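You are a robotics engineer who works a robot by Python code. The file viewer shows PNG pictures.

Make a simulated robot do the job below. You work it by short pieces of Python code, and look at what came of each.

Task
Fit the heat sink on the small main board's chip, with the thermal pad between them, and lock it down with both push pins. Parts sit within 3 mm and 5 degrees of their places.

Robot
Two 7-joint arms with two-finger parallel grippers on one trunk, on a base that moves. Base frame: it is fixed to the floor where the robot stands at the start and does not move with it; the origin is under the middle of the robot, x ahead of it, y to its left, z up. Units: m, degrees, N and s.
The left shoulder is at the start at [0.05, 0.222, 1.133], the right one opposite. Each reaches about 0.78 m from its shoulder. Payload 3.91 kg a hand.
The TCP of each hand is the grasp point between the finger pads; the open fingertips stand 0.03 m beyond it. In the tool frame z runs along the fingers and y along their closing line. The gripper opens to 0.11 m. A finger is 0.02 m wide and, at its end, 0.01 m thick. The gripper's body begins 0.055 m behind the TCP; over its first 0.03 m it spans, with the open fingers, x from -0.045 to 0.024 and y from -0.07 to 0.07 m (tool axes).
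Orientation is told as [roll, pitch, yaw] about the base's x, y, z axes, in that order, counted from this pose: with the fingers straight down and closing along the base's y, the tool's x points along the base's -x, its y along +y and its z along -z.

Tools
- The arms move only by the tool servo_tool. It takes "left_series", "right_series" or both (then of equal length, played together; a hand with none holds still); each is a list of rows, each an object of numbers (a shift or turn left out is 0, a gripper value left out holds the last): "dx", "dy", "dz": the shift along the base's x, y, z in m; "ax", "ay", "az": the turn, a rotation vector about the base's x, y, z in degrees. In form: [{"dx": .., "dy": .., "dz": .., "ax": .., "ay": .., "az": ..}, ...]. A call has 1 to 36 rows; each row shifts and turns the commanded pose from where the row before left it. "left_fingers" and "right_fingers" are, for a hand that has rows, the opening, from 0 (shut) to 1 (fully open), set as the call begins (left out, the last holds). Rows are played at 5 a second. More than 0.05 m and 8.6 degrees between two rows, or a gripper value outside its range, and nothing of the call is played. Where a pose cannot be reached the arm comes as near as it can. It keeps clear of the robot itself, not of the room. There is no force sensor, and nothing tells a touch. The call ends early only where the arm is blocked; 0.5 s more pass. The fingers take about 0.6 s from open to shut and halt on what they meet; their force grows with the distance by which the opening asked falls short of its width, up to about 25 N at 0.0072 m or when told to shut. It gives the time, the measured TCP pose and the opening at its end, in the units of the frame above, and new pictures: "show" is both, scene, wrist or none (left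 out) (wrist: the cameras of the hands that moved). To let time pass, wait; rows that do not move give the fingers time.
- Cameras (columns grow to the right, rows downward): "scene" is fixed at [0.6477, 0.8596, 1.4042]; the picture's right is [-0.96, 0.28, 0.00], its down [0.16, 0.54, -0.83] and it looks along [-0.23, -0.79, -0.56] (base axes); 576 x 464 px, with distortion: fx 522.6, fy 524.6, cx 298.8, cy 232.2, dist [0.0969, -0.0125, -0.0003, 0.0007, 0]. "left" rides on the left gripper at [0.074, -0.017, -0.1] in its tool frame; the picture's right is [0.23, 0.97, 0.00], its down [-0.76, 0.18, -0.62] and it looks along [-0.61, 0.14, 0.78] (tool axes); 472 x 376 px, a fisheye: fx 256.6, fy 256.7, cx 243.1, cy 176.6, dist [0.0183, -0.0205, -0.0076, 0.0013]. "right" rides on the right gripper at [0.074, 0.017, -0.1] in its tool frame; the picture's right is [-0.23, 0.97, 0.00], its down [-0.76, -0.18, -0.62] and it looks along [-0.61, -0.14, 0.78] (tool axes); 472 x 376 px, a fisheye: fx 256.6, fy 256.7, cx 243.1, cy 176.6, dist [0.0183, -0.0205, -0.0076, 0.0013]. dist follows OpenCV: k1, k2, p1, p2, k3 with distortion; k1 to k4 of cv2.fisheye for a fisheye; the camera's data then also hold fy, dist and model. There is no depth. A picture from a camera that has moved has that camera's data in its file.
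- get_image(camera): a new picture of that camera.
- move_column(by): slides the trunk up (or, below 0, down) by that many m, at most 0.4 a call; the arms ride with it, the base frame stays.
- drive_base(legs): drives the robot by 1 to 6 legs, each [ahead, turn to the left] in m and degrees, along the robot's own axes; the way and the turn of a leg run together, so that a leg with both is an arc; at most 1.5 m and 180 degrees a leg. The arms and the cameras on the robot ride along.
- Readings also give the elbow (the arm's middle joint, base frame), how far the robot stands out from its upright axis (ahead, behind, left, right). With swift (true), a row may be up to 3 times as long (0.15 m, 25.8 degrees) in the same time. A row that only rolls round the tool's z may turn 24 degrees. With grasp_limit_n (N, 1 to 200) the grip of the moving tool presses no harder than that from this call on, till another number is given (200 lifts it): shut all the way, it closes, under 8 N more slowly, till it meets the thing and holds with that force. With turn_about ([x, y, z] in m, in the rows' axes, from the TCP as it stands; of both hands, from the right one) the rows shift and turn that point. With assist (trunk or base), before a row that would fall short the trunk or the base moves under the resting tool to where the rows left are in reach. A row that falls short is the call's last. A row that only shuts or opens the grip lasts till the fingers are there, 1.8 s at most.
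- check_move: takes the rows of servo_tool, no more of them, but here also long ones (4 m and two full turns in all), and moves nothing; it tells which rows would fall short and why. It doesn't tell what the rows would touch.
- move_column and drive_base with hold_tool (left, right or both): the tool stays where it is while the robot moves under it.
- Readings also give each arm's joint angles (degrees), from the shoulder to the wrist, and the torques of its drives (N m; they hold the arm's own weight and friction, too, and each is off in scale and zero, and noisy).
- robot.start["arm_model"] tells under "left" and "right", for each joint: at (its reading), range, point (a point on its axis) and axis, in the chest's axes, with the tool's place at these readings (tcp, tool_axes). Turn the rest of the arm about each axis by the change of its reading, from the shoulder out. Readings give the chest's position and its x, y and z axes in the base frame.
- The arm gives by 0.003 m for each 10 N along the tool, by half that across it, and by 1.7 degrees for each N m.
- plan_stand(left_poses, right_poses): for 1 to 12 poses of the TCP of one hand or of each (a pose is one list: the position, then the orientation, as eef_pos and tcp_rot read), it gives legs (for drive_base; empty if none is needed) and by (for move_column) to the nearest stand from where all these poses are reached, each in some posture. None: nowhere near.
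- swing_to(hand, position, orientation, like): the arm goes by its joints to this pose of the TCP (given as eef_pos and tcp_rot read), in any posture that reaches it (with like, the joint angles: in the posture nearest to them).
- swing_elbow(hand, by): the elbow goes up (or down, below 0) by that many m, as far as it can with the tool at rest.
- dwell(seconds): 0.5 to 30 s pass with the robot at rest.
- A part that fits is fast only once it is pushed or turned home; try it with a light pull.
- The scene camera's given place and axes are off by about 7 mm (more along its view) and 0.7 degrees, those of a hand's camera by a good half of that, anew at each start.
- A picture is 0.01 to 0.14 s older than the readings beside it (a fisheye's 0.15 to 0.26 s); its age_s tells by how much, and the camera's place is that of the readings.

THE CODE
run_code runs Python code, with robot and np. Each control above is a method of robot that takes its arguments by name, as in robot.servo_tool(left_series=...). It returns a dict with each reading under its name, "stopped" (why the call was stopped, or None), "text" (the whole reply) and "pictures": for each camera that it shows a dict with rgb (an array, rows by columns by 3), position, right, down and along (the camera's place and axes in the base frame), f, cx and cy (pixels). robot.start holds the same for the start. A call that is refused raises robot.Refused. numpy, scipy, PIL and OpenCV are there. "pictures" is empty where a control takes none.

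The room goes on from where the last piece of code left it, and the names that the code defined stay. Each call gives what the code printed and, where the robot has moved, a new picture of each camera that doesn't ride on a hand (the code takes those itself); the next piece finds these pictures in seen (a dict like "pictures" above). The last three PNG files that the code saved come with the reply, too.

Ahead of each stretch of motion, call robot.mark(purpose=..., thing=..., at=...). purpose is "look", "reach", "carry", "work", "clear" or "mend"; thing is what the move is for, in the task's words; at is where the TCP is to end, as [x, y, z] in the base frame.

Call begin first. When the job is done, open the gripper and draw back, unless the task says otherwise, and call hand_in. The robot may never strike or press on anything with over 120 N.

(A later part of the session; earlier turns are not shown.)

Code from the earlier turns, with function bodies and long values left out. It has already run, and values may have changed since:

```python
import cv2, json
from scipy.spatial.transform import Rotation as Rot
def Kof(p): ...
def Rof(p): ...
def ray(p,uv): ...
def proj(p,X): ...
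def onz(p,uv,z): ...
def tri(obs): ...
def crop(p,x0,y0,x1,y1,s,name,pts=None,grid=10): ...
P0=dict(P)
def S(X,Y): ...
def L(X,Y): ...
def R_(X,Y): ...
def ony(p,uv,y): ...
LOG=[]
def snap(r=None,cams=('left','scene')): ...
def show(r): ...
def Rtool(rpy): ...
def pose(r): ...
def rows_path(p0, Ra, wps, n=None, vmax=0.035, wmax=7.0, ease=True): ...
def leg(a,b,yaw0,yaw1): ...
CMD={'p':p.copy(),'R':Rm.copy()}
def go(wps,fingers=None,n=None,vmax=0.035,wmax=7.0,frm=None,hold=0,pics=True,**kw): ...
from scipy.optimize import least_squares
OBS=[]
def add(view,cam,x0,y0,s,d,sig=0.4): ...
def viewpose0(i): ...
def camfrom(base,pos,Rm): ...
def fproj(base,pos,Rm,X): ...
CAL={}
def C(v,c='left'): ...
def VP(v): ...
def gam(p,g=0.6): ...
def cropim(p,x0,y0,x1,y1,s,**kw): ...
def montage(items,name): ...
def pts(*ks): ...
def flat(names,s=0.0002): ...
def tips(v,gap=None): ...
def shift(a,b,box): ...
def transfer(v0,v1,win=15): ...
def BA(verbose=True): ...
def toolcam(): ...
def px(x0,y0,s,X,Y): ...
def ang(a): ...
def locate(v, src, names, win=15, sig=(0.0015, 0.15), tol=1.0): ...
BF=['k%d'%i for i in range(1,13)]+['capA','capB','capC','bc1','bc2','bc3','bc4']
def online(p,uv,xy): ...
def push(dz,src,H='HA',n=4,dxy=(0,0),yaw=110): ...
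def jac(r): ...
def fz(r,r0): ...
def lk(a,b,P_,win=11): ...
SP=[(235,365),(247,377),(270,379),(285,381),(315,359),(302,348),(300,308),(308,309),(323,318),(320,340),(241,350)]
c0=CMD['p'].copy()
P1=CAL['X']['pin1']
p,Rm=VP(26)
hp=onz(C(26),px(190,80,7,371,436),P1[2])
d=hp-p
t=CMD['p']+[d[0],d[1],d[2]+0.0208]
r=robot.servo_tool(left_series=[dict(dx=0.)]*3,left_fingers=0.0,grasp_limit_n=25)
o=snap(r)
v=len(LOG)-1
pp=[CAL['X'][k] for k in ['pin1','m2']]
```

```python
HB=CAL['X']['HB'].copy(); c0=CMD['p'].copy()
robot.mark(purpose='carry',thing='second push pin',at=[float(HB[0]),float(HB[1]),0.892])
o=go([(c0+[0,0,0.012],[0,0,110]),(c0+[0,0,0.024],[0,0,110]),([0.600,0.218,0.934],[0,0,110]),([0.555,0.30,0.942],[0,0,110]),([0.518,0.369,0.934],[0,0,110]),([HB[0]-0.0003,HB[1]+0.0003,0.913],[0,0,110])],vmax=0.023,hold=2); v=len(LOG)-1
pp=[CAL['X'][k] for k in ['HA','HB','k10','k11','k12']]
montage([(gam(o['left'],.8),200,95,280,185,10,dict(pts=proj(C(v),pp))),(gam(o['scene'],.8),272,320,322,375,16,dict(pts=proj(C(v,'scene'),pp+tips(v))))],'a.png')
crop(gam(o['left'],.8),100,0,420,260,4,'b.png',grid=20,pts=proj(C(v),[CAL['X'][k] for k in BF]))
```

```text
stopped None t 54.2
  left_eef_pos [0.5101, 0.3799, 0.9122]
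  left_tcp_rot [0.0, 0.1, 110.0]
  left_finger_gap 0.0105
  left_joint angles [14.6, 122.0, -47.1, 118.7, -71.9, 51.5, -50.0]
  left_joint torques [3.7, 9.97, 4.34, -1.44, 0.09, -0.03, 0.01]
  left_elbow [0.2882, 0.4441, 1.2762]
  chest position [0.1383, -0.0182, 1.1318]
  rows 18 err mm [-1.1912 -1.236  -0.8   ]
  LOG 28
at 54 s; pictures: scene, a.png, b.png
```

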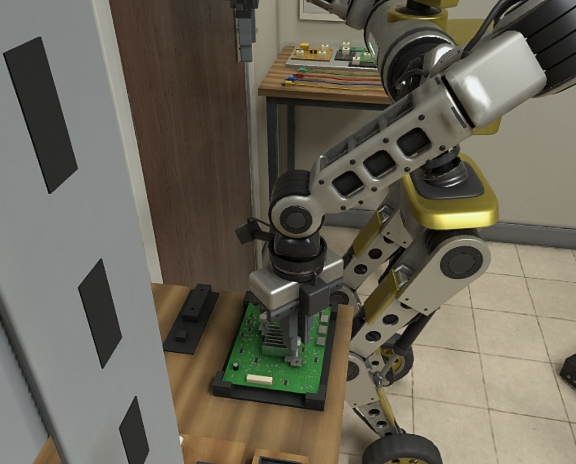

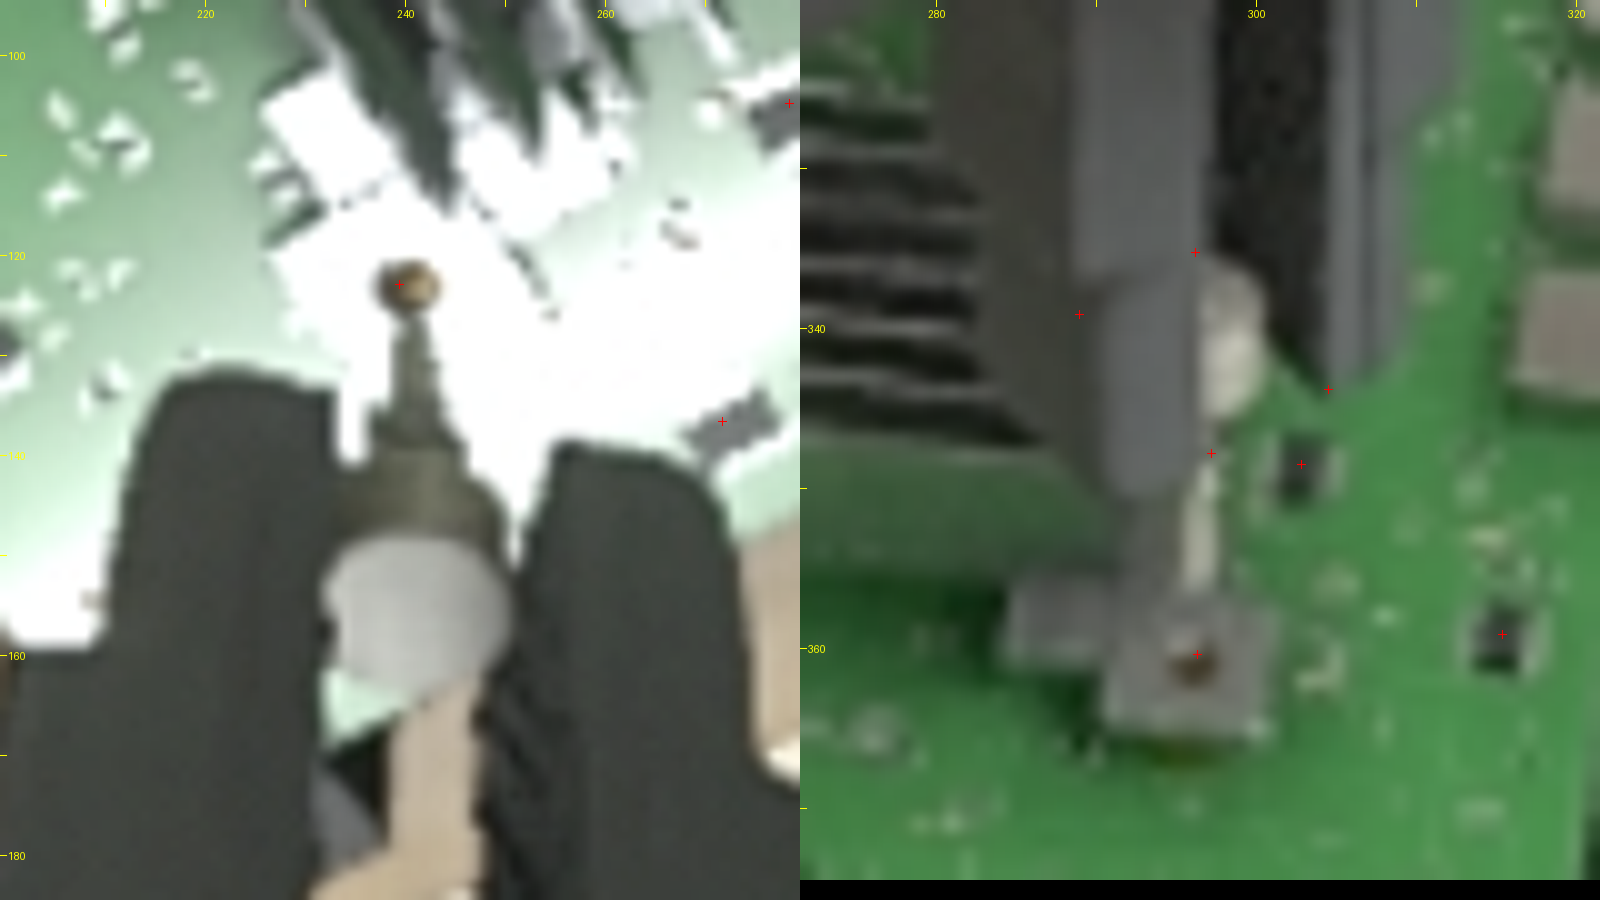

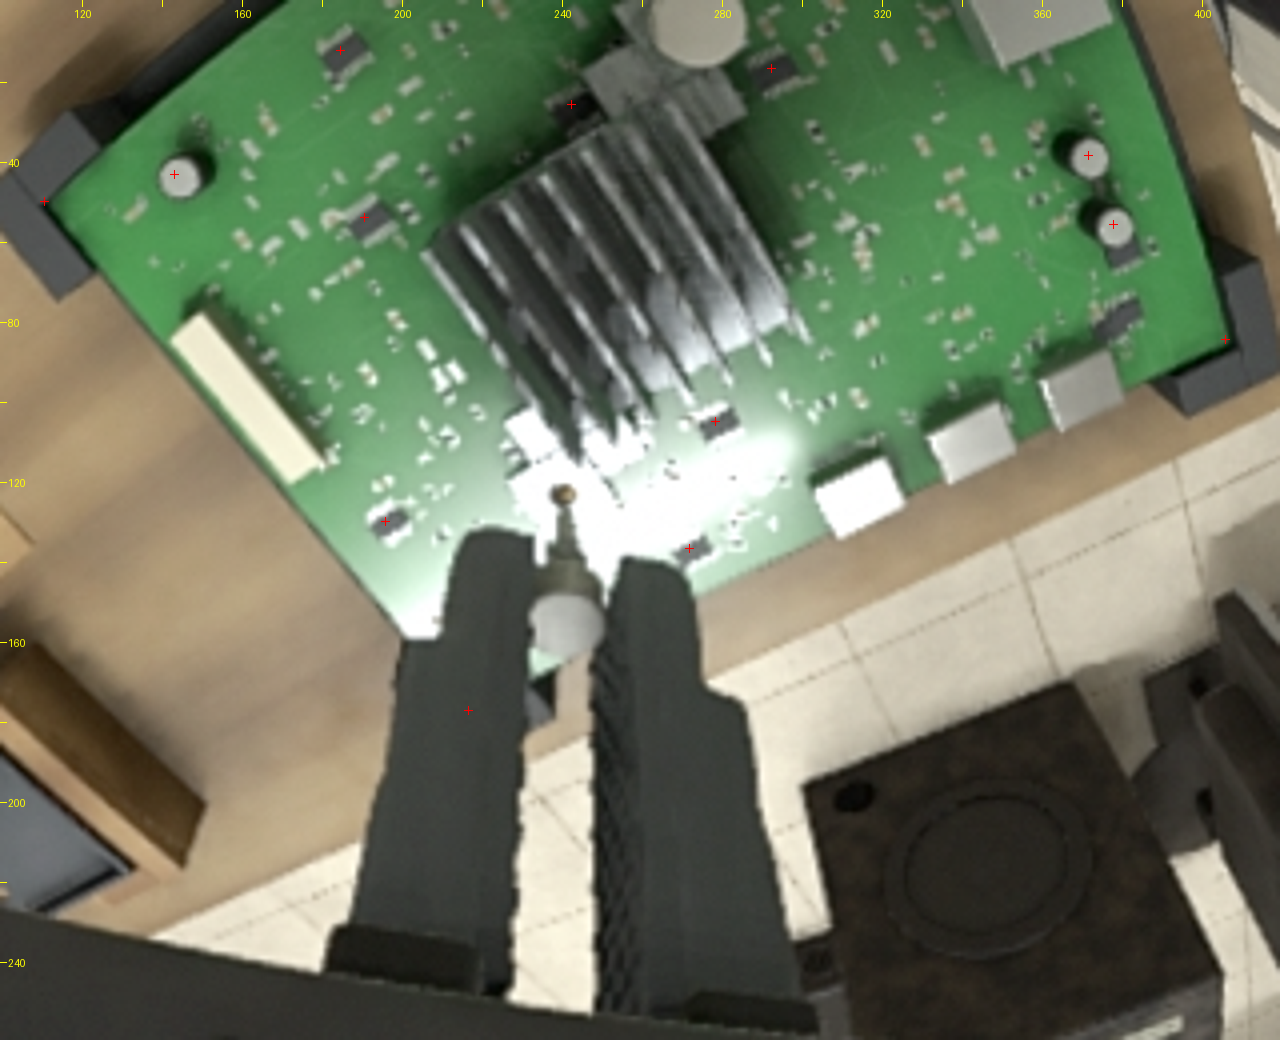

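```python
def pnp(v,d,sig=(0.002,0.2)):
    XX=np.array([CAL['X'][k] for k in d]); b=np.array(list(d.values())); p0,Ra=viewpose0(v)
    def f(x):
        Rm=Rot.from_rotvec(np.radians(x[3:])).as_matrix()@Ra; p=p0+x[:3]*1e-3
        return np.concatenate([((fproj(P0['left'],p+Rm@CAL['T'],Rm@CAL['Rc'],XX)-b)/0.35).ravel(),x[:3]*1e-3/sig[0],x[3:]/sig[1]])
    s=least_squares(f,np.zeros(6),loss='soft_l1',f_scale=2); e=s.fun[:-6].reshape(-1,2)*0.35
    while len(CAL['V'])<=v: CAL['V'].append(viewpose0(len(CAL['V'])))
    CAL['V'][v]=(p0+s.x[:3]*1e-3,Rot.from_rotvec(np.radians(s.x[3:])).as_matrix()@Ra)
    for k,uv in d.items(): OBS.append((v,'left',k,np.array(uv),0.4))
    print(s.x.round(2),{k:ee.round(1).tolist() for k,ee in zip(d,e)})
pnp(28,{k:px(100,0,4,*a) for k,a in dict(k5=(344,54),k6=(369,220),k8=(774,71),k10=(717,422),k11=(692,550),k12=(389,522),capA=(1090,158),capB=(1115,227),capC=(180,177),bc4=(48,205),bc2=(1232,345)).items()})
p,Rm=VP(28); X=CAL['X']; print('TCP',p)
hb=onz(C(28),px(200,95,10,408,286),X['HB'][2]); print('hole now',hb,'was',X['HB'],'socket',X['sockB'])
hs=onz(C(28,'scene'),px(272,320,16,1192-800,660),X['HB'][2]); print('hole by scene',hs)
sh=np.mean([onz(C(28,'scene'),px(272,320,16,a[0]-800,a[1]),X[k][2])-X[k] for k,a in dict(k10=(1300,470),k11=(1501,639)).items()],0); print('board shift',sh)
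scB=dict(C(28,'scene')); scB['position']=scB['position']-sh
tip,e=tri([(C(28),px(200,95,10,411,335)),(scB,px(272,320,16,1197-800,585))]); print('tip',tip,e,Rm.T@(tip-p))
print('head',onz(toolcam(),px(200,95,10,417,613),0.0208),'tip',onz(toolcam(),px(200,95,10,411,335),0.0538))
print(LOG[28]['left']['rgb'][119:134,235:246,2]); print(LOG[28]['scene']['rgb'][350:363,292:300,0])
montage([(LOG[28]['left'],225,112,257,170,18),(LOG[28]['scene'],284,332,308,369,28)],'a.png')
```

```text
[ 0.48 -0.35  0.33  0.15 -0.18 -0.07] {'k5': [-0.0, -0.1], 'k6': [-0.1, 0.1], 'k8': [0.0, 0.2], 'k10': [0.3, 0.4], 'k11': [-0.1, 0.1], 'k12': [0.1, 0.1], 'capA': [0.2, 0.0], 'capB': [0.2, 0.1], 'capC': [-0.3, -0.1], 'bc4': [0.2, -0.3], 'bc2': [-1.1, -0.6]}
TCP [0.5114 0.3793 0.9119]
hole now [0.5116 0.3806 0.8487] was [0.5116 0.3808 0.8487] socket [0.5126 0.3812 0.8456]
hole by scene [0.5122 0.3812 0.8487]
board shift [0.0003 0.0005 0.    ]
tip [0.5115 0.38   0.857 ] [0.00016148244330409502, 0.00016148244330406092] [-0.0006 -0.      0.0549]
head [0.0006 0.0003 0.0208] tip [ 0.0001 -0.0003  0.0538]
[[255 255 255 255 255 255 255 255 255 255 255]
 [255 255 255 255 255 247 242 255 255 255 255]
 [255 255 245 165 150 111  98 148 246 255 255]
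 [255 255 193  91  70  51  55  97 159 243 253]
 [255 244 161  62  43  54  81 110 115 220 254]
 [255 250 170  68  43  60  85 114 132 229 255]
 [255 255 222 116  60  47  57 103 193 255 254]
 [255 255 255 231 130  74  95 171 255 255 254]
 [255 255 255 255 196 118  89 145 255 255 253]
 [255 255 255 255 176 108  81 121 236 255 255]
 [255 255 255 255 130  78  77 110 212 255 255]
 [255 255 255 255 123  76  79 109 197 255 255]
 [255 255 255 255 125  78  78  83 129 230 255]
 [255 255 255 255 122  78  82  89 140 237 255]
 [255 255 255 255 121  74  77  90 134 233 255]]
[[ 71  73  71  67  95 145  81  55]
 [ 49  59  61  66 116 117  58  61]
 [ 49  61  64  73 128 127  66  58]
 [ 54  64  64  76 134 136  70  55]
 [ 56  62  63  74 136 138  73  52]
 [ 53  62  68  79 138 133  67  73]
 [ 62  67  66  87 119 103  61  67]
 [ 65  68  74  84  87  83  78  71]
 [ 72  74  84  81  80  86  92  82]
 [ 78  77  86  99 101  88  93  86]
 [ 86  87  88 111 100  69  88  92]
 [ 88  91  88  66  51  49  82  93]
 [ 87  90  89  73  53  65  88  93]]
at 54 s; pictures: a.png
```

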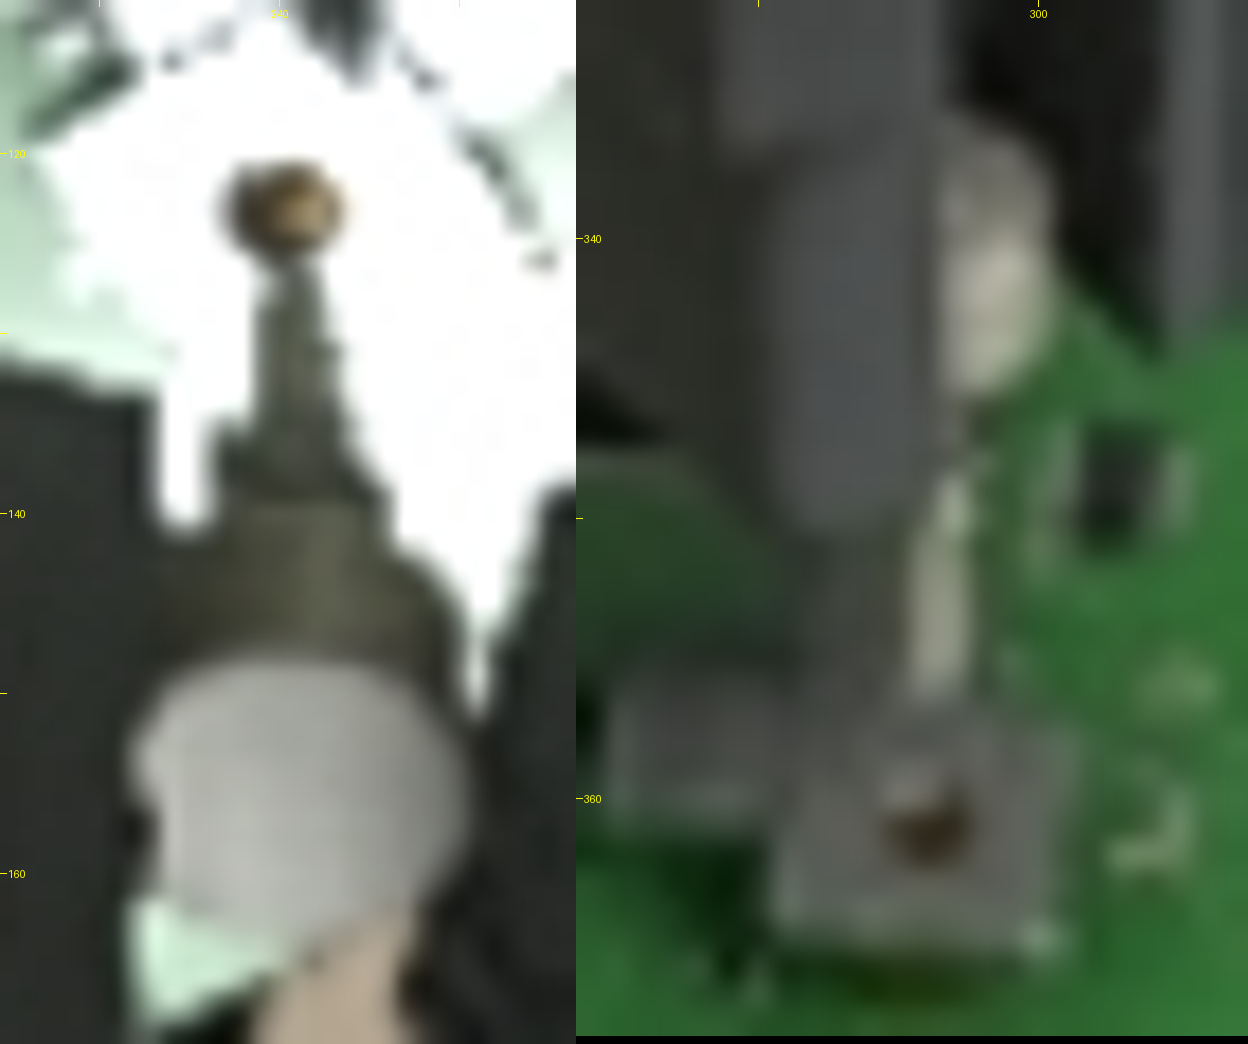

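```python
tipT=np.array([-0.0003,-0.0002,0.0545]); CAL['X']['AIM']=np.array([0.5121,0.3810,0.8487]); print(CAL['X']['AIM']-(p+Rm@tipT))
o,v,tip=push(-0.0068,28,H='AIM',n=3,dxy=(0.0005,0.0009))
X=CAL['X']; pp=[X['AIM'],tip]
scB=dict(C(v,'scene')); scB['position']=scB['position']-sh
montage([(o['left'],225,112,257,170,16,dict(pts=proj(C(v),pp))),(o['scene'],284,335,308,369,26,dict(pts=proj(scB,pp)))],'a.png')
```

```text
[ 0.0004  0.0012 -0.0087]
stopped None t 55.3
  left_eef_pos [0.5115, 0.3819, 0.9061]
  left_tcp_rot [-0.1, 0.1, 110.0]
  left_finger_gap 0.0105
  left_joint angles [14.0, 121.3, -47.4, 118.3, -72.7, 50.7, -49.7]
  left_joint torques [3.98, 9.4, 4.39, -1.6, 0.05, -0.03, 0.01]
  left_elbow [0.2952, 0.4425, 1.2741]
  chest position [0.1382, -0.0182, 1.1318]
  rows 5 err mm [-0.2912 -0.136  -0.1   ]
  LOG 29
locate [ 0.14 -1.15  0.31  0.1   0.   -0.05] {'k5': 0.38, 'k6': 0.25, 'k8': 0.08, 'k10': 0.38, 'k11': 0.89, 'k12': 0.28, 'capA': 0.21, 'capB': 0.28, 'capC': 0.1, 'bc4': 0.36}
  TCP [0.5116 0.3805 0.9058] [ -0.0905  -0.0226 109.9818]
AIM -tip [ 0.0003  0.0001 -0.0026] cmd z 0.9062
at 55 s; pictures: scene, a.png
```

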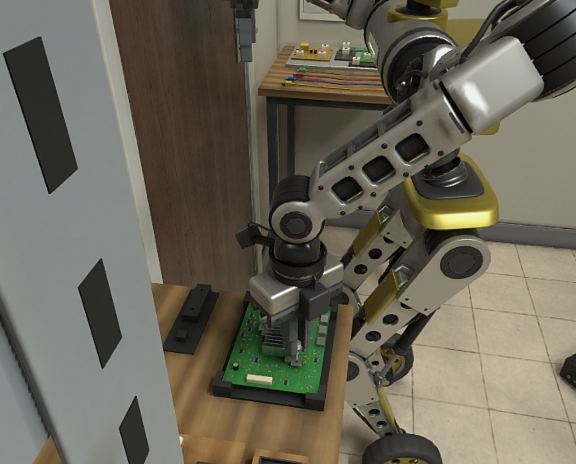

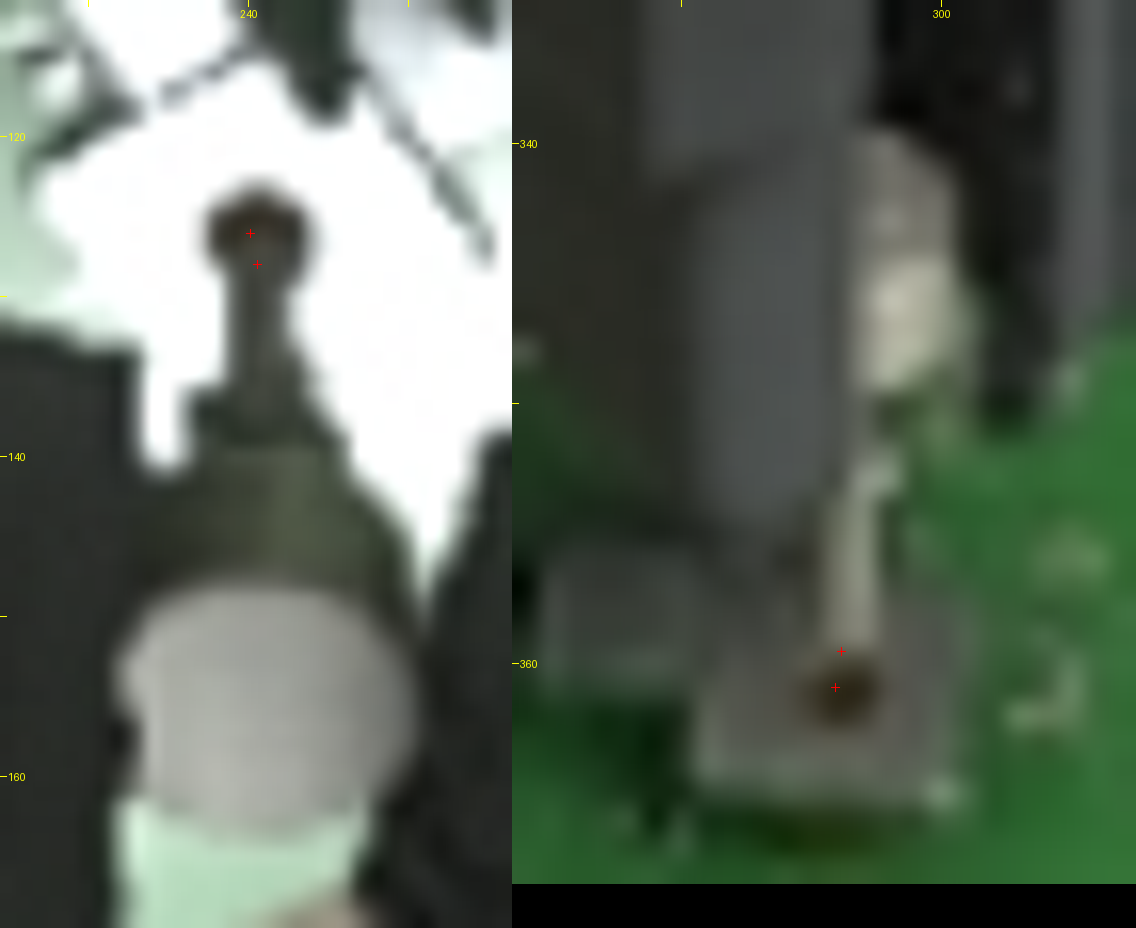

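```python
robot.mark(purpose='work',thing='second push pin',at=[0.512,0.381,0.891])
o,v,tip=push(-0.0105,29,H='AIM',n=5,dxy=(0.0003,0.0001))
print('Fz',fz(o['r'],LOG[29]['r']),'head shift in hand',lk(LOG[29]['left'],o['left'],[(243,149),(248,156)]))
X=CAL['X']; pp=[X['AIM']]
montage([(o['left'],220,112,262,170,14,dict(pts=proj(C(v),pp))),(o['scene'],270,330,320,380,16,dict(pts=proj(scB,pp)))],'a.png')
```

```text
stopped None t 56.8
  left_eef_pos [0.5122, 0.3822, 0.8947]
  left_tcp_rot [0.0, 0.1, 110.0]
  left_finger_gap 0.0105
  left_joint angles [12.8, 119.8, -47.6, 117.9, -74.3, 49.7, -48.8]
  left_joint torques [3.85, 10.09, 4.25, -1.38, 0.06, -0.06, 0.01]
  left_elbow [0.2985, 0.4432, 1.2655]
  chest position [0.1383, -0.0182, 1.1318]
  rows 7 err mm [ 0.1088  0.064  -1.    ]
  LOG 30
locate [-0.48 -1.8   0.33  0.09 -0.02 -0.  ] {'k5': 0.7, 'k6': 0.37, 'k8': 0.03, 'k10': 0.46, 'k11': 8.54, 'k12': 0.16, 'capA': 0.23, 'capB': 0.3, 'capC': 0.38, 'bc4': 0.3}
  TCP [0.5123 0.3806 0.8951] [ -0.0966  -0.029  110.0182]
AIM -tip [-0.0003 -0.      0.0081] cmd z 0.8957
Fz -0.6627649154622872 head shift in hand [[-0.13  0.14]
 [-0.12  0.13]]
at 57 s; pictures: scene, a.png
```

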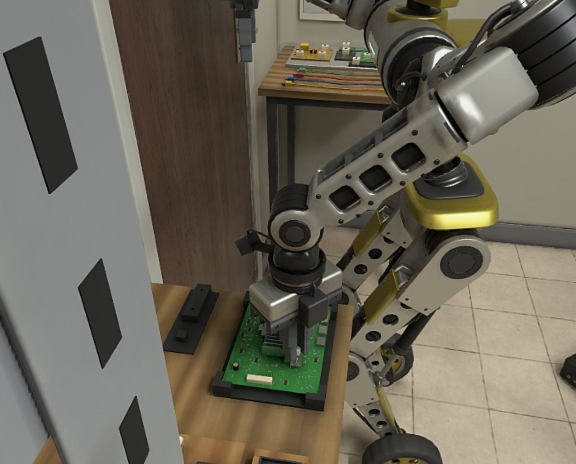

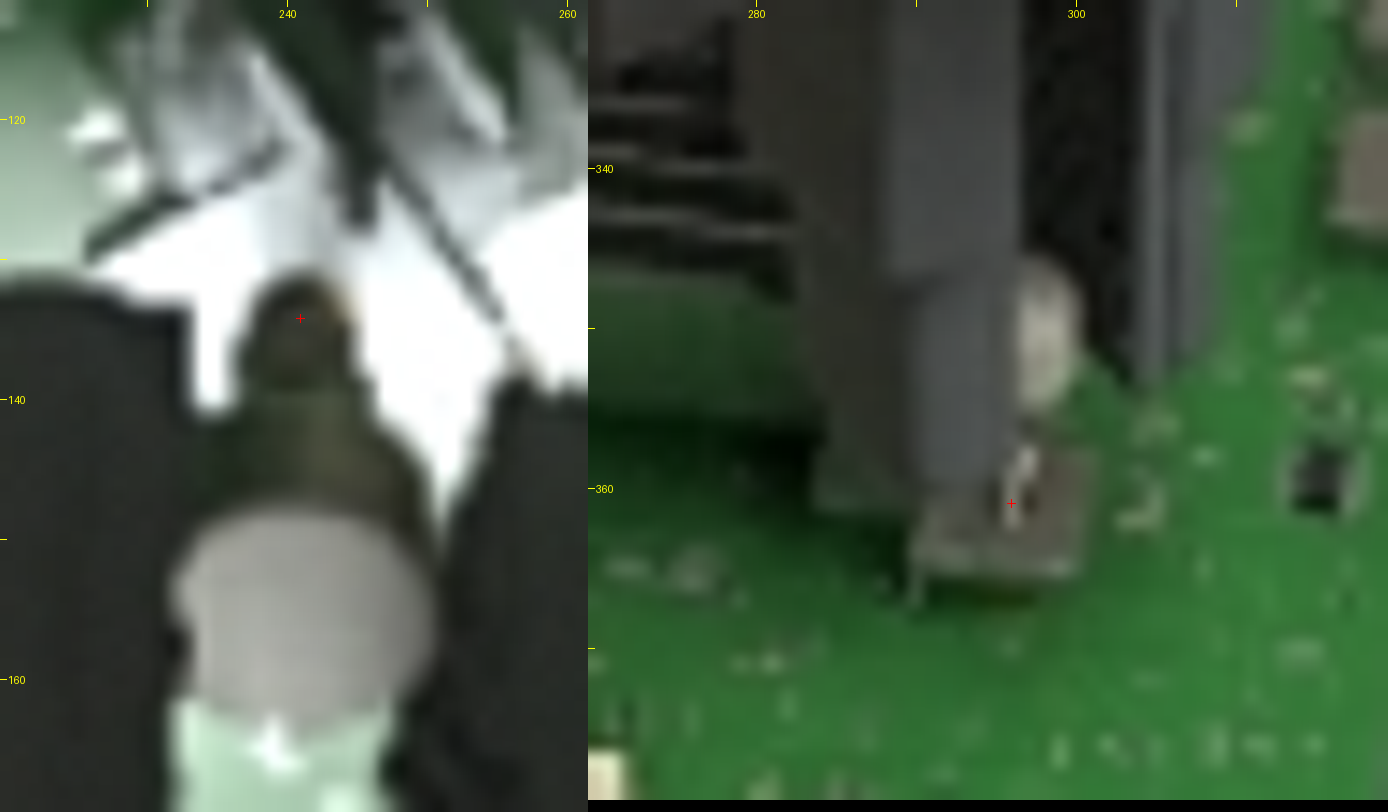

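```python
o,v,tip=push(-0.0112,30,H='AIM',n=5)
print('Fz',fz(o['r'],LOG[30]['r']),'head shift in hand',lk(LOG[29]['left'],o['left'],[(243,149),(248,156)]))
X=CAL['X']; pp=[X['AIM']]
montage([(o['left'],220,112,262,170,14,dict(pts=proj(C(v),pp))),(o['scene'],270,330,320,380,16,dict(pts=proj(scB,pp)))],'a.png')
```

```text
stopped None t 58.3
  left_eef_pos [0.5123, 0.3814, 0.8891]
  left_tcp_rot [-0.4, -0.2, 110.1]
  left_finger_gap 0.0106
  left_joint angles [12.0, 119.1, -47.5, 117.5, -75.6, 49.2, -47.9]
  left_joint torques [0.34, 5.51, 1.43, 0.17, 0.11, -0.71, -0.01]
  left_elbow [0.2977, 0.4472, 1.2649]
  chest position [0.1364, -0.0202, 1.1323]
  rows 7 err mm [ 0.2088 -0.736   4.6   ]
  LOG 31
locate [-0.4  -0.5   1.46  0.05 -0.   -0.06] {'k5': 0.72, 'k6': 0.48, 'k8': 0.09, 'k10': 0.33, 'k12': 0.21, 'capA': 0.14, 'capB': 0.21, 'capC': 0.43, 'bc4': 0.42}
  TCP [0.5125 0.381  0.891 ] [ -0.4395  -0.2504 110.0648]
AIM -tip [-0.0008 -0.0007  0.0122] cmd z 0.8845000000000001
Fz 16.488861901423515 head shift in hand [[0.07 0.11]
 [0.07 0.22]]
at 58 s; pictures: scene, a.png
```

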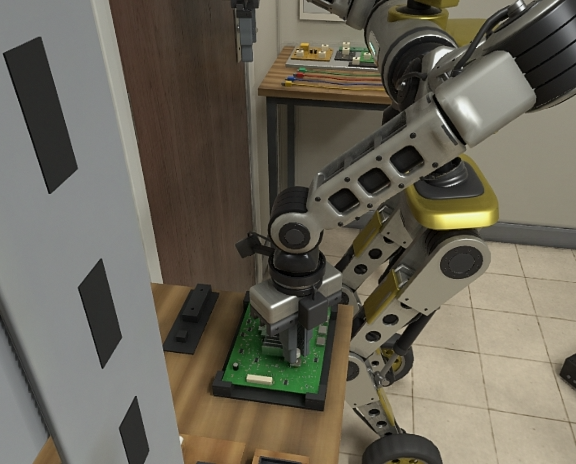

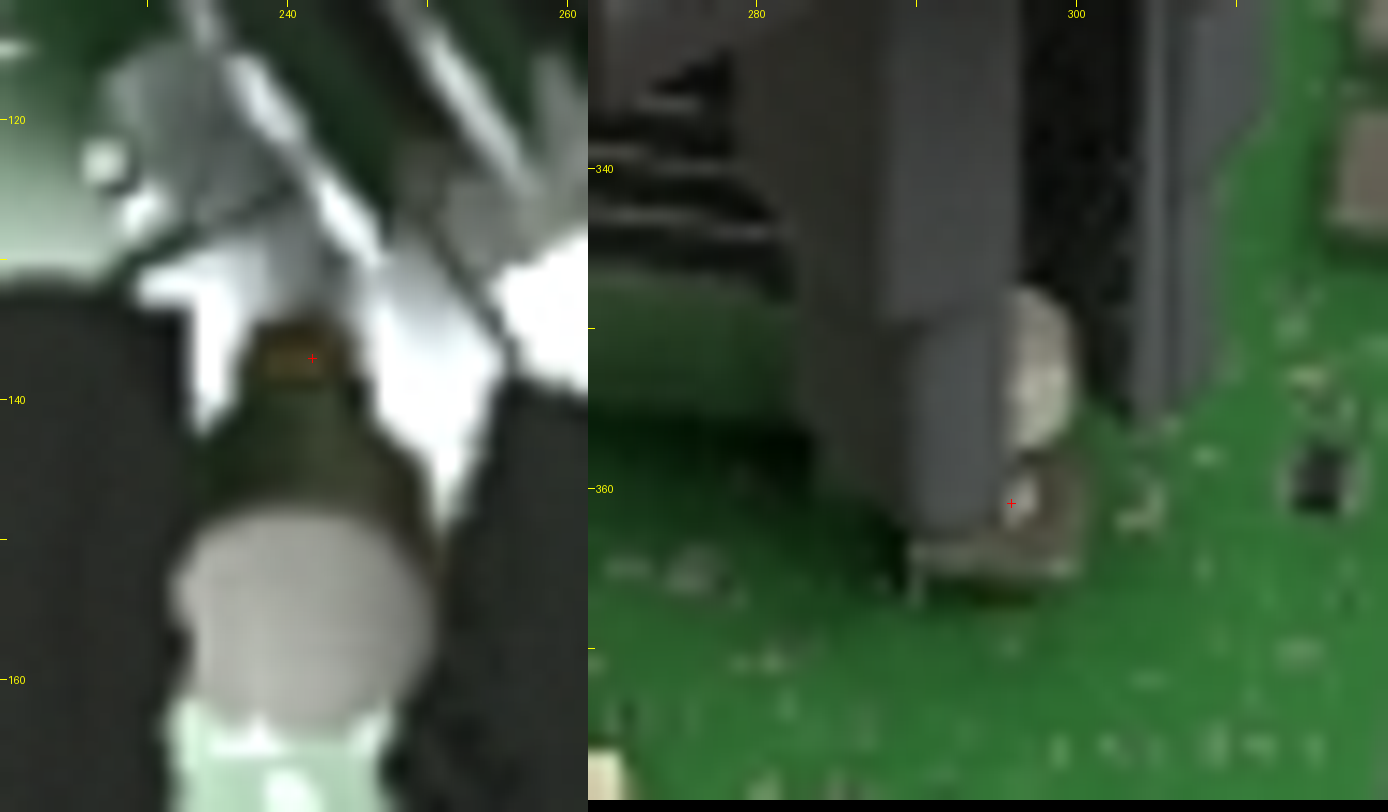

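```python
robot.mark(purpose='work',thing='second push pin',at=[0.512,0.381,0.8935])
o,v,tip=push(+0.0098,31,H='AIM',n=4)
print('Fz',fz(o['r'],LOG[30]['r']),'head shift in hand',lk(LOG[29]['left'],o['left'],[(243,149),(248,156)]))
SP2=[(235,365),(247,377),(270,379),(285,381),(315,359),(241,350),(256,359)]
print('board in scene',lk(LOG[30]['scene'],o['scene'],SP2).tolist())
X=CAL['X']; pp=[X['AIM']]
montage([(o['left'],220,112,262,170,14,dict(pts=proj(C(v),pp))),(o['scene'],270,330,320,380,16,dict(pts=proj(scB,pp)))],'a.png')
```

```text
stopped None t 59.6
  left_eef_pos [0.5123, 0.3811, 0.8922]
  left_tcp_rot [-0.1, 0.0, 110.1]
  left_finger_gap 0.0105
  left_joint angles [12.6, 119.6, -47.6, 117.9, -74.7, 49.6, -48.4]
  left_joint torques [4.15, 10.25, 4.65, -1.37, 0.02, -0.07, 0.0]
  left_elbow [0.3004, 0.4446, 1.2673]
  chest position [0.1379, -0.0184, 1.131]
  rows 6 err mm [ 0.2088 -1.036  -2.1   ]
  LOG 32
locate [ 0.18  0.16 -1.32 -0.07 -0.   -0.15] {'k5': 0.54, 'k6': 0.11, 'k8': 0.22, 'k10': 0.11, 'k12': 0.3, 'capA': 0.16, 'capB': 0.14, 'capC': 0.71, 'bc4': 0.2}
  TCP [0.5127 0.3812 0.8912] [ -0.0866   0.0158 109.9369]
AIM -tip [-0.0008 -0.0006  0.012 ] cmd z 0.8943000000000001
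Fz -1.188735942718702 head shift in hand [[-0.34  0.62]
 [-0.39  0.71]]
board in scene [[0.3100000023841858, -1.3300000429153442], [0.23999999463558197, -1.5299999713897705], [0.2800000011920929, -1.6200000047683716], [0.3499999940395355, -1.7799999713897705], [0.3199999928474426, -1.5800000429153442], [0.14000000059604645, -0.800000011920929], [0.27000001072883606, -1.1399999856948853]]
at 60 s; pictures: scene, a.png
```

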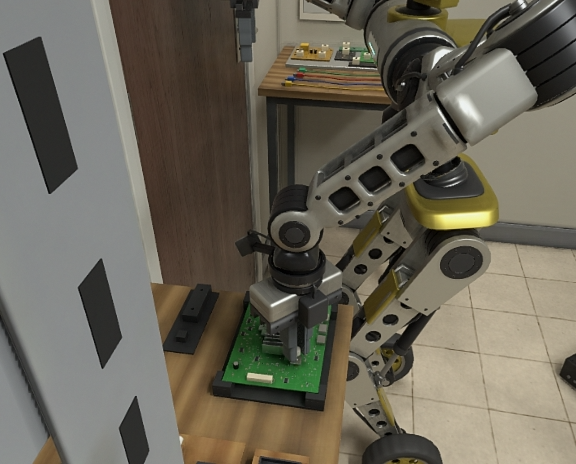

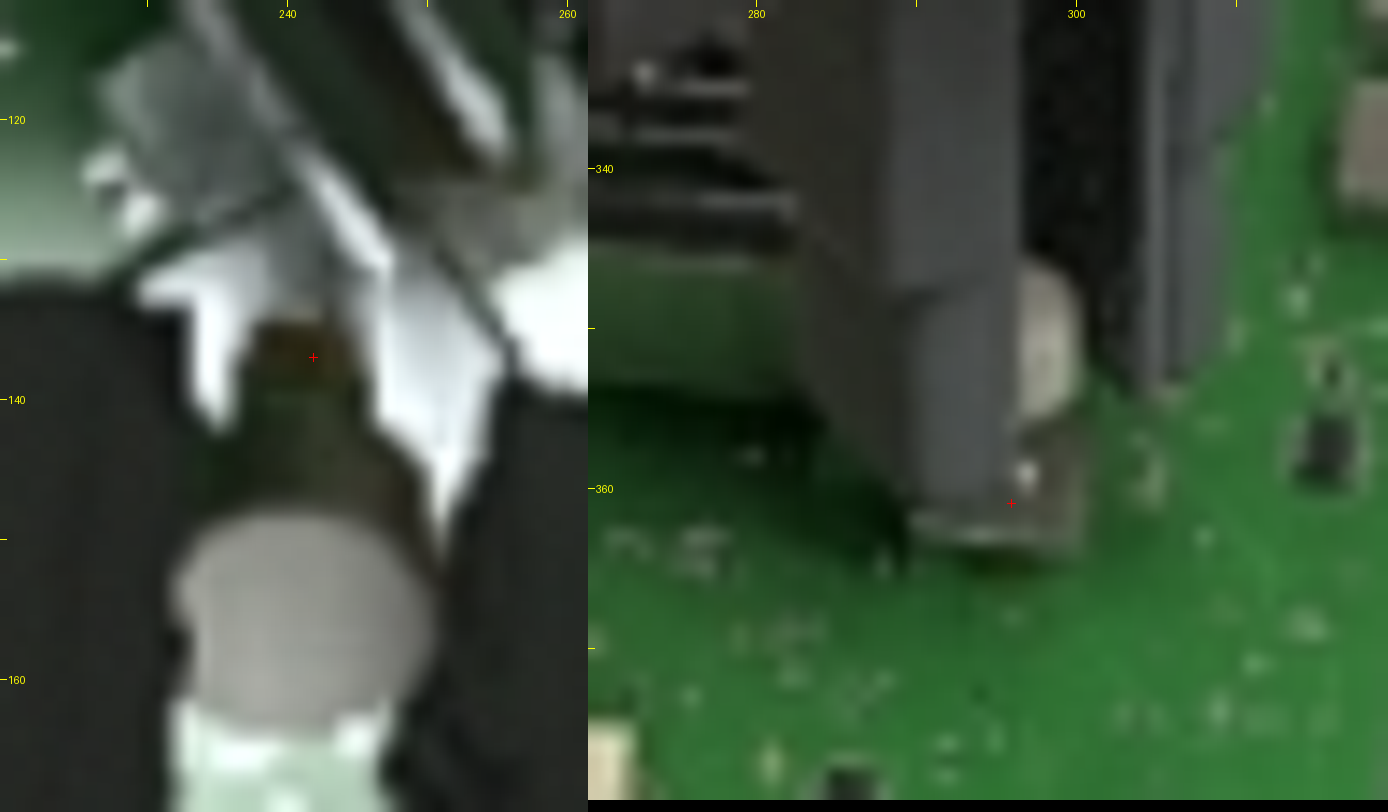

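```python
robot.mark(purpose='work',thing='second push pin',at=[0.512,0.381,0.891])
o,v,tip=push(-0.0038,32,H='AIM',n=3)
print('Fz',fz(o['r'],LOG[30]['r']))
print('board in scene vs start',lk(LOG[17]['scene'],o['scene'],SP2+[(323,318),(248,321),(242,333)]).round(2).tolist())
montage([(gam(LOG[17]['scene'],.7),205,285,345,415,5),(gam(o['scene'],.7),205,285,345,415,5)],'a.png')
```

```text
stopped None t 60.7
  left_eef_pos [0.5121, 0.3806, 0.8911]
  left_tcp_rot [-0.1, 0.1, 110.1]
  left_finger_gap 0.0105
  left_joint angles [12.4, 119.3, -47.8, 117.7, -75.0, 49.2, -48.4]
  left_joint torques [3.49, 9.55, 3.75, -1.14, 0.02, -0.09, 0.02]
  left_elbow [0.299, 0.4467, 1.2658]
  chest position [0.1377, -0.0185, 1.1311]
  rows 5 err mm [ 0.0088 -1.536   0.6   ]
  LOG 33
locate [-0.05 -0.46  0.01  0.07  0.02 -0.04] {'k5': 0.65, 'k6': 0.37, 'k8': 0.22, 'k10': 0.44, 'k12': 0.22, 'capA': 0.19, 'capB': 0.24, 'capC': 0.55, 'bc4': 0.62}
  TCP [0.5127 0.3812 0.8908] [ -0.127   -0.0278 110.0797]
AIM -tip [-0.0007 -0.0006  0.0124] cmd z 0.8905000000000001
Fz 2.1324279017098378
board in scene vs start [[0.3100000023841858, -0.18000000715255737], [0.2800000011920929, -0.0], [0.2199999988079071, -0.019999999552965164], [0.2199999988079071, -0.14000000059604645], [0.23999999463558197, 0.05999999865889549], [22.719999313354492, -14.289999961853027], [2.5, 11.079999923706055], [1.7699999809265137, -7.699999809265137], [18.420000076293945, 3.069999933242798], [-13.789999961853027, 40.779998779296875]]
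at 61 s; pictures: scene, a.png
```

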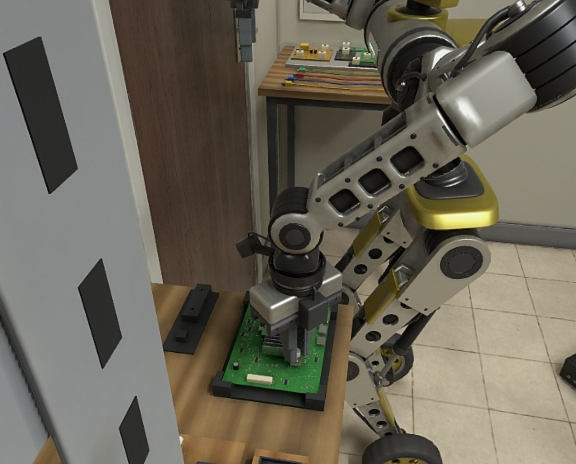

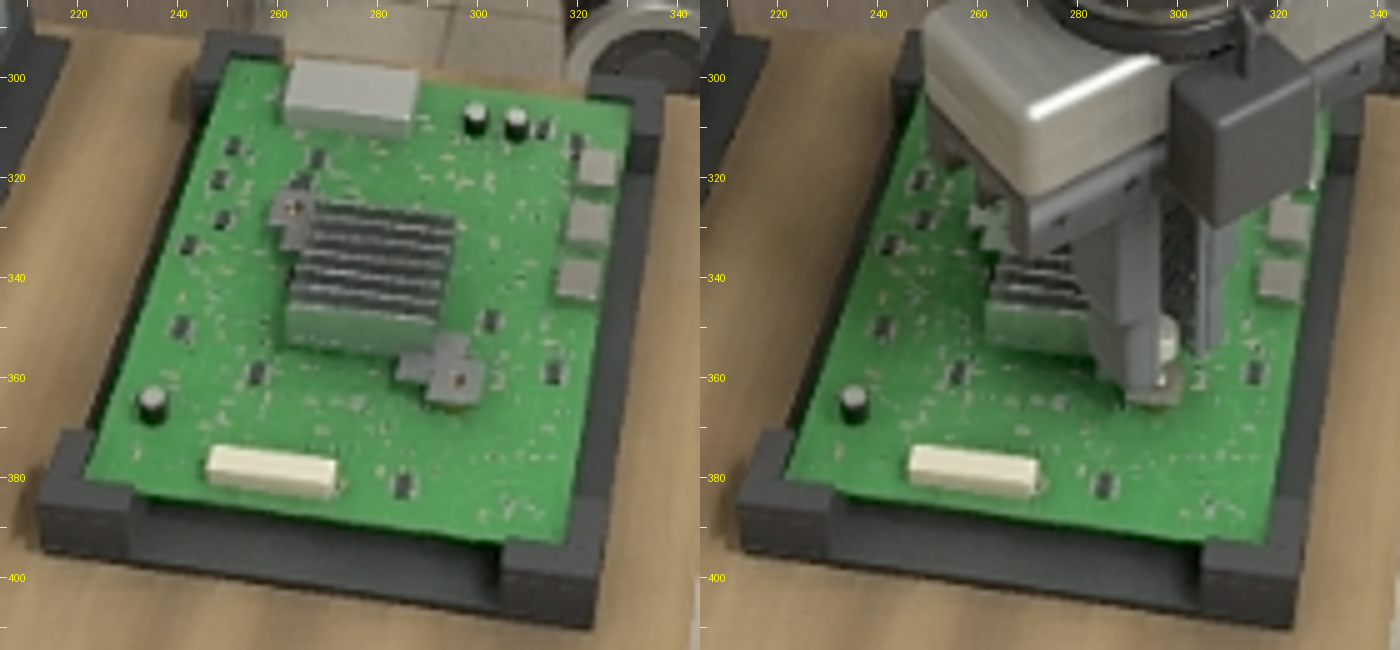

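```python
c0=CMD['p'].copy(); t=np.array([0.495,0.355,1.01])
robot.mark(purpose='clear',thing='second push pin',at=[float(a) for a in t])
rows=[dict(dx=0.)]*2+rows_path(CMD['p'],CMD['R'],[(c0+[0,0,0.03],[0,0,110]),(t,[0,0,110])],vmax=0.025)+[dict(dx=0.)]*2
r=robot.servo_tool(left_series=rows,left_fingers=0.6); CMD['p']=t; show(r)
o=snap(r); v=len(LOG)-1
crop(gam(o['left'],.8),110,0,400,200,5,'a.png',grid=20,pts=proj(C(v),[CAL['X'][k] for k in BF]))
crop(gam(o['scene'],.8),205,285,345,415,9,'b.png')
print(lk(LOG[17]['scene'],o['scene'],SP).round(2).tolist())
```

```text
stopped None t 63.7
  left_eef_pos [0.4949, 0.3541, 1.0095]
  left_tcp_rot [-0.1, 0.0, 110.1]
  left_finger_gap 0.0661
  left_joint angles [24.1, 133.4, -39.6, 123.9, -59.3, 63.8, -52.2]
  left_joint torques [3.01, 7.91, 4.38, -2.95, 0.17, 0.05, -0.02]
  left_elbow [0.2409, 0.419, 1.3173]
  chest position [0.1378, -0.0184, 1.1311]
[[0.23999999463558197, -0.10999999940395355], [0.25, -0.10999999940395355], [0.28999999165534973, -0.07999999821186066], [0.2199999988079071, -0.20999999344348907], [0.23000000417232513, 0.09000000357627869], [-1.5399999618530273, -5.489999771118164], [0.25999999046325684, 0.07000000029802322], [0.3199999928474426, -0.07999999821186066], [0.23000000417232513, 0.09000000357627869], [0.4000000059604645, -0.07999999821186066], [0.28999999165534973, -0.14000000059604645]]
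at 64 s; pictures: scene, a.png, b.png
```

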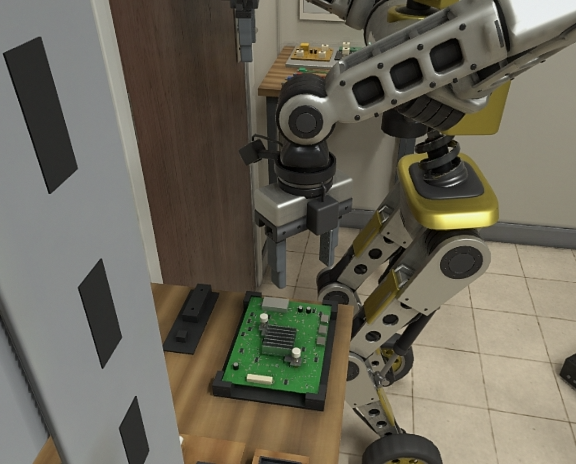

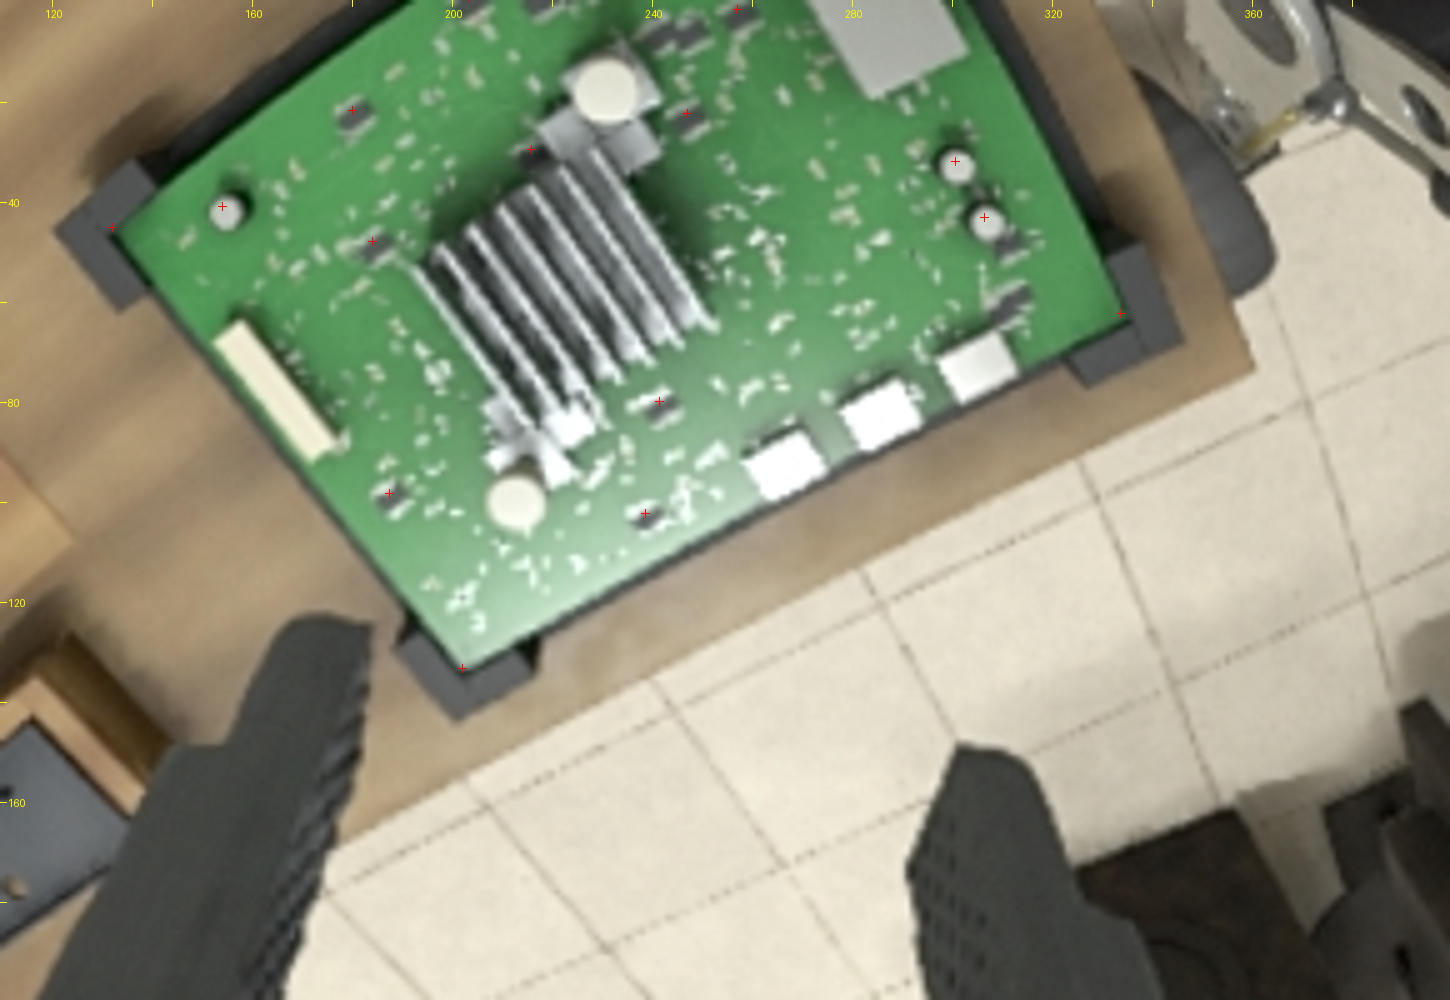

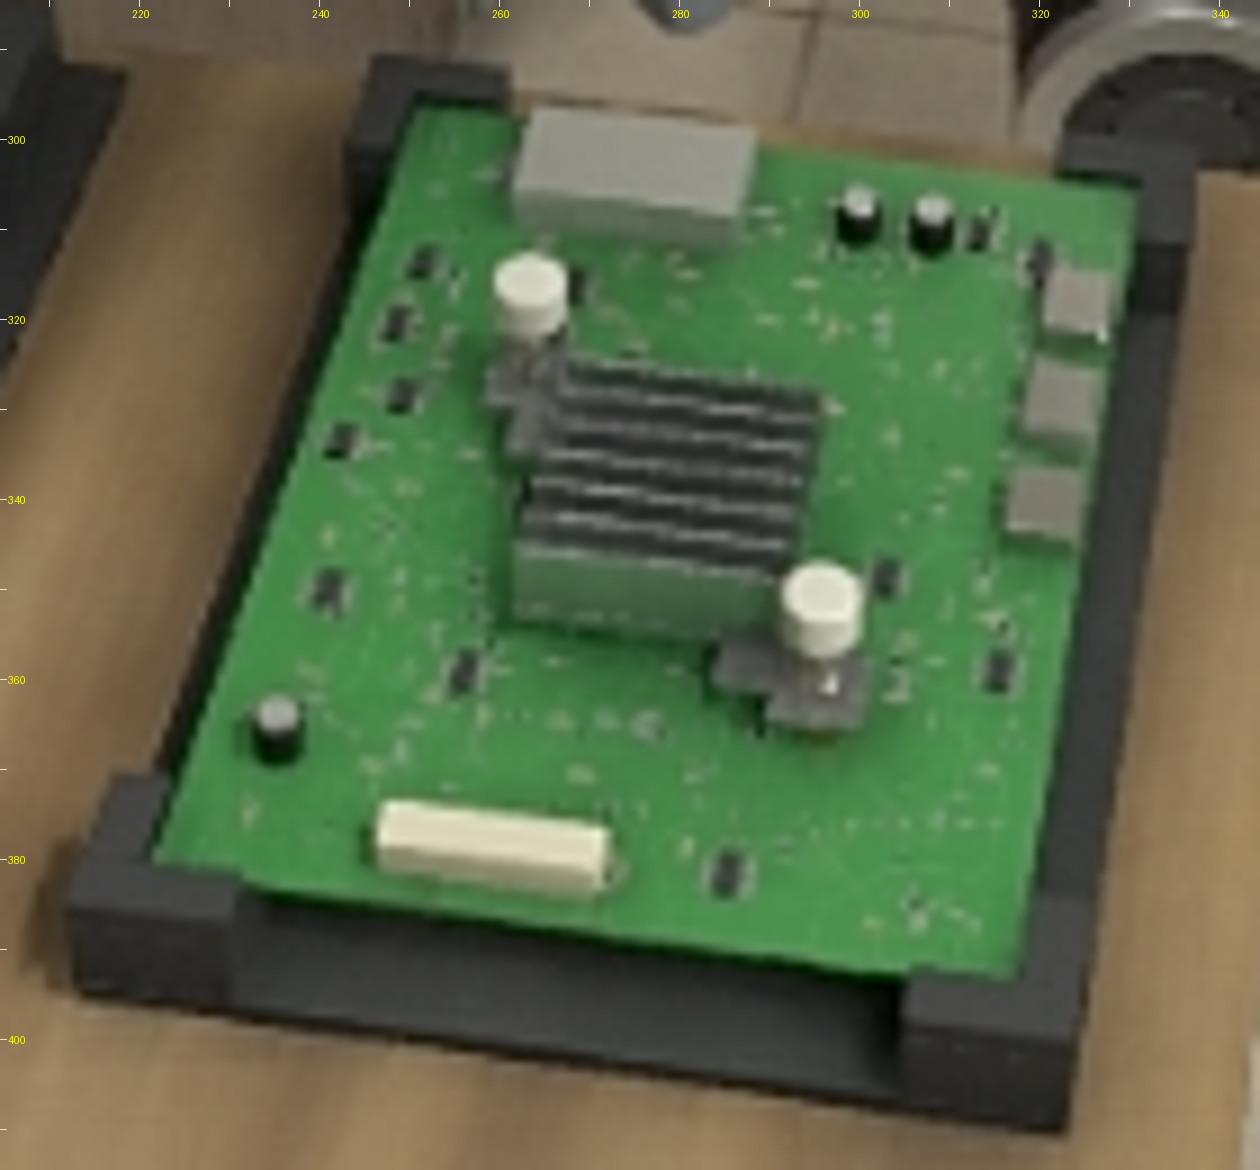

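```python
pnp(v,{k:px(110,0,5,*a) for k,a in dict(k5=(354,117),k6=(375,247),k8=(688,121),k10=(659,407),k11=(647,517),k12=(391,497),capA=(957,166),capB=(987,223),capC=(225,214),bc4=(116,235),bc3=(464,674)).items()})
X=CAL['X']; scB=dict(C(v,'scene')); sh=np.mean([onz(scB,px(205,285,9,*a),X[k][2])-X[k] for k,a in dict(k1=(423,262),k2=(396,323),k5=(328,589),k6=(464,672),k11=(998,669),k12=(728,873)).items()],0); print('board shift',sh); scB['position']=scB['position']-sh
for nm,a,b,s in [('A',(604,92),(530,277),'sockA'),('B',(516,503),(821,590),'sockB')]:
    h,e=tri([(C(v),px(110,0,5,*a)),(scB,px(205,285,9,*b))]); print(nm,'head',h,'minus socket (mm)',(h-X[s])*1000,e)
f=[onz(C(v),px(110,0,5,*a),0.8615) for a in [(594,152),(716,326),(412,266)]]
print('fins yaw',ang(f[1]-f[0]),'board',ang(X['bc2']-X['bc1']),'centre off (mm)',((f[1]+f[2])/2-(X['sockA']+X['sockB'])/2)[:2]*1000)
```

```text
[ 0.8  -0.88  0.21 -0.01 -0.04 -0.08] {'k5': [0.0, -0.0], 'k6': [-0.2, 0.2], 'k8': [0.1, -0.3], 'k10': [0.4, 0.0], 'k11': [-0.0, 0.3], 'k12': [0.2, 0.3], 'capA': [-0.1, 0.2], 'capB': [-0.4, -0.0], 'capC': [0.0, -0.2], 'bc4': [-0.2, -0.4], 'bc3': [0.1, -0.2]}
board shift [-0.0001 -0.0003  0.    ]
A head [0.5406 0.3043 0.87  ] minus socket (mm) [-0.1573  0.2103 24.2502] [0.0001664132978308091, 0.00016641329783073606]
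B head [0.5127 0.3812 0.8695] minus socket (mm) [ 0.1157 -0.025  23.8326] [9.503169642681103e-06, 9.50316964257522e-06]
fins yaw 156.6583052747899 board 154.81842420950835 centre off (mm) [-0.3749 -0.7623]
at 64 s; pictures: none, as the robot has not moved
```

Request:
hand_in()

```text
Handed in.
```

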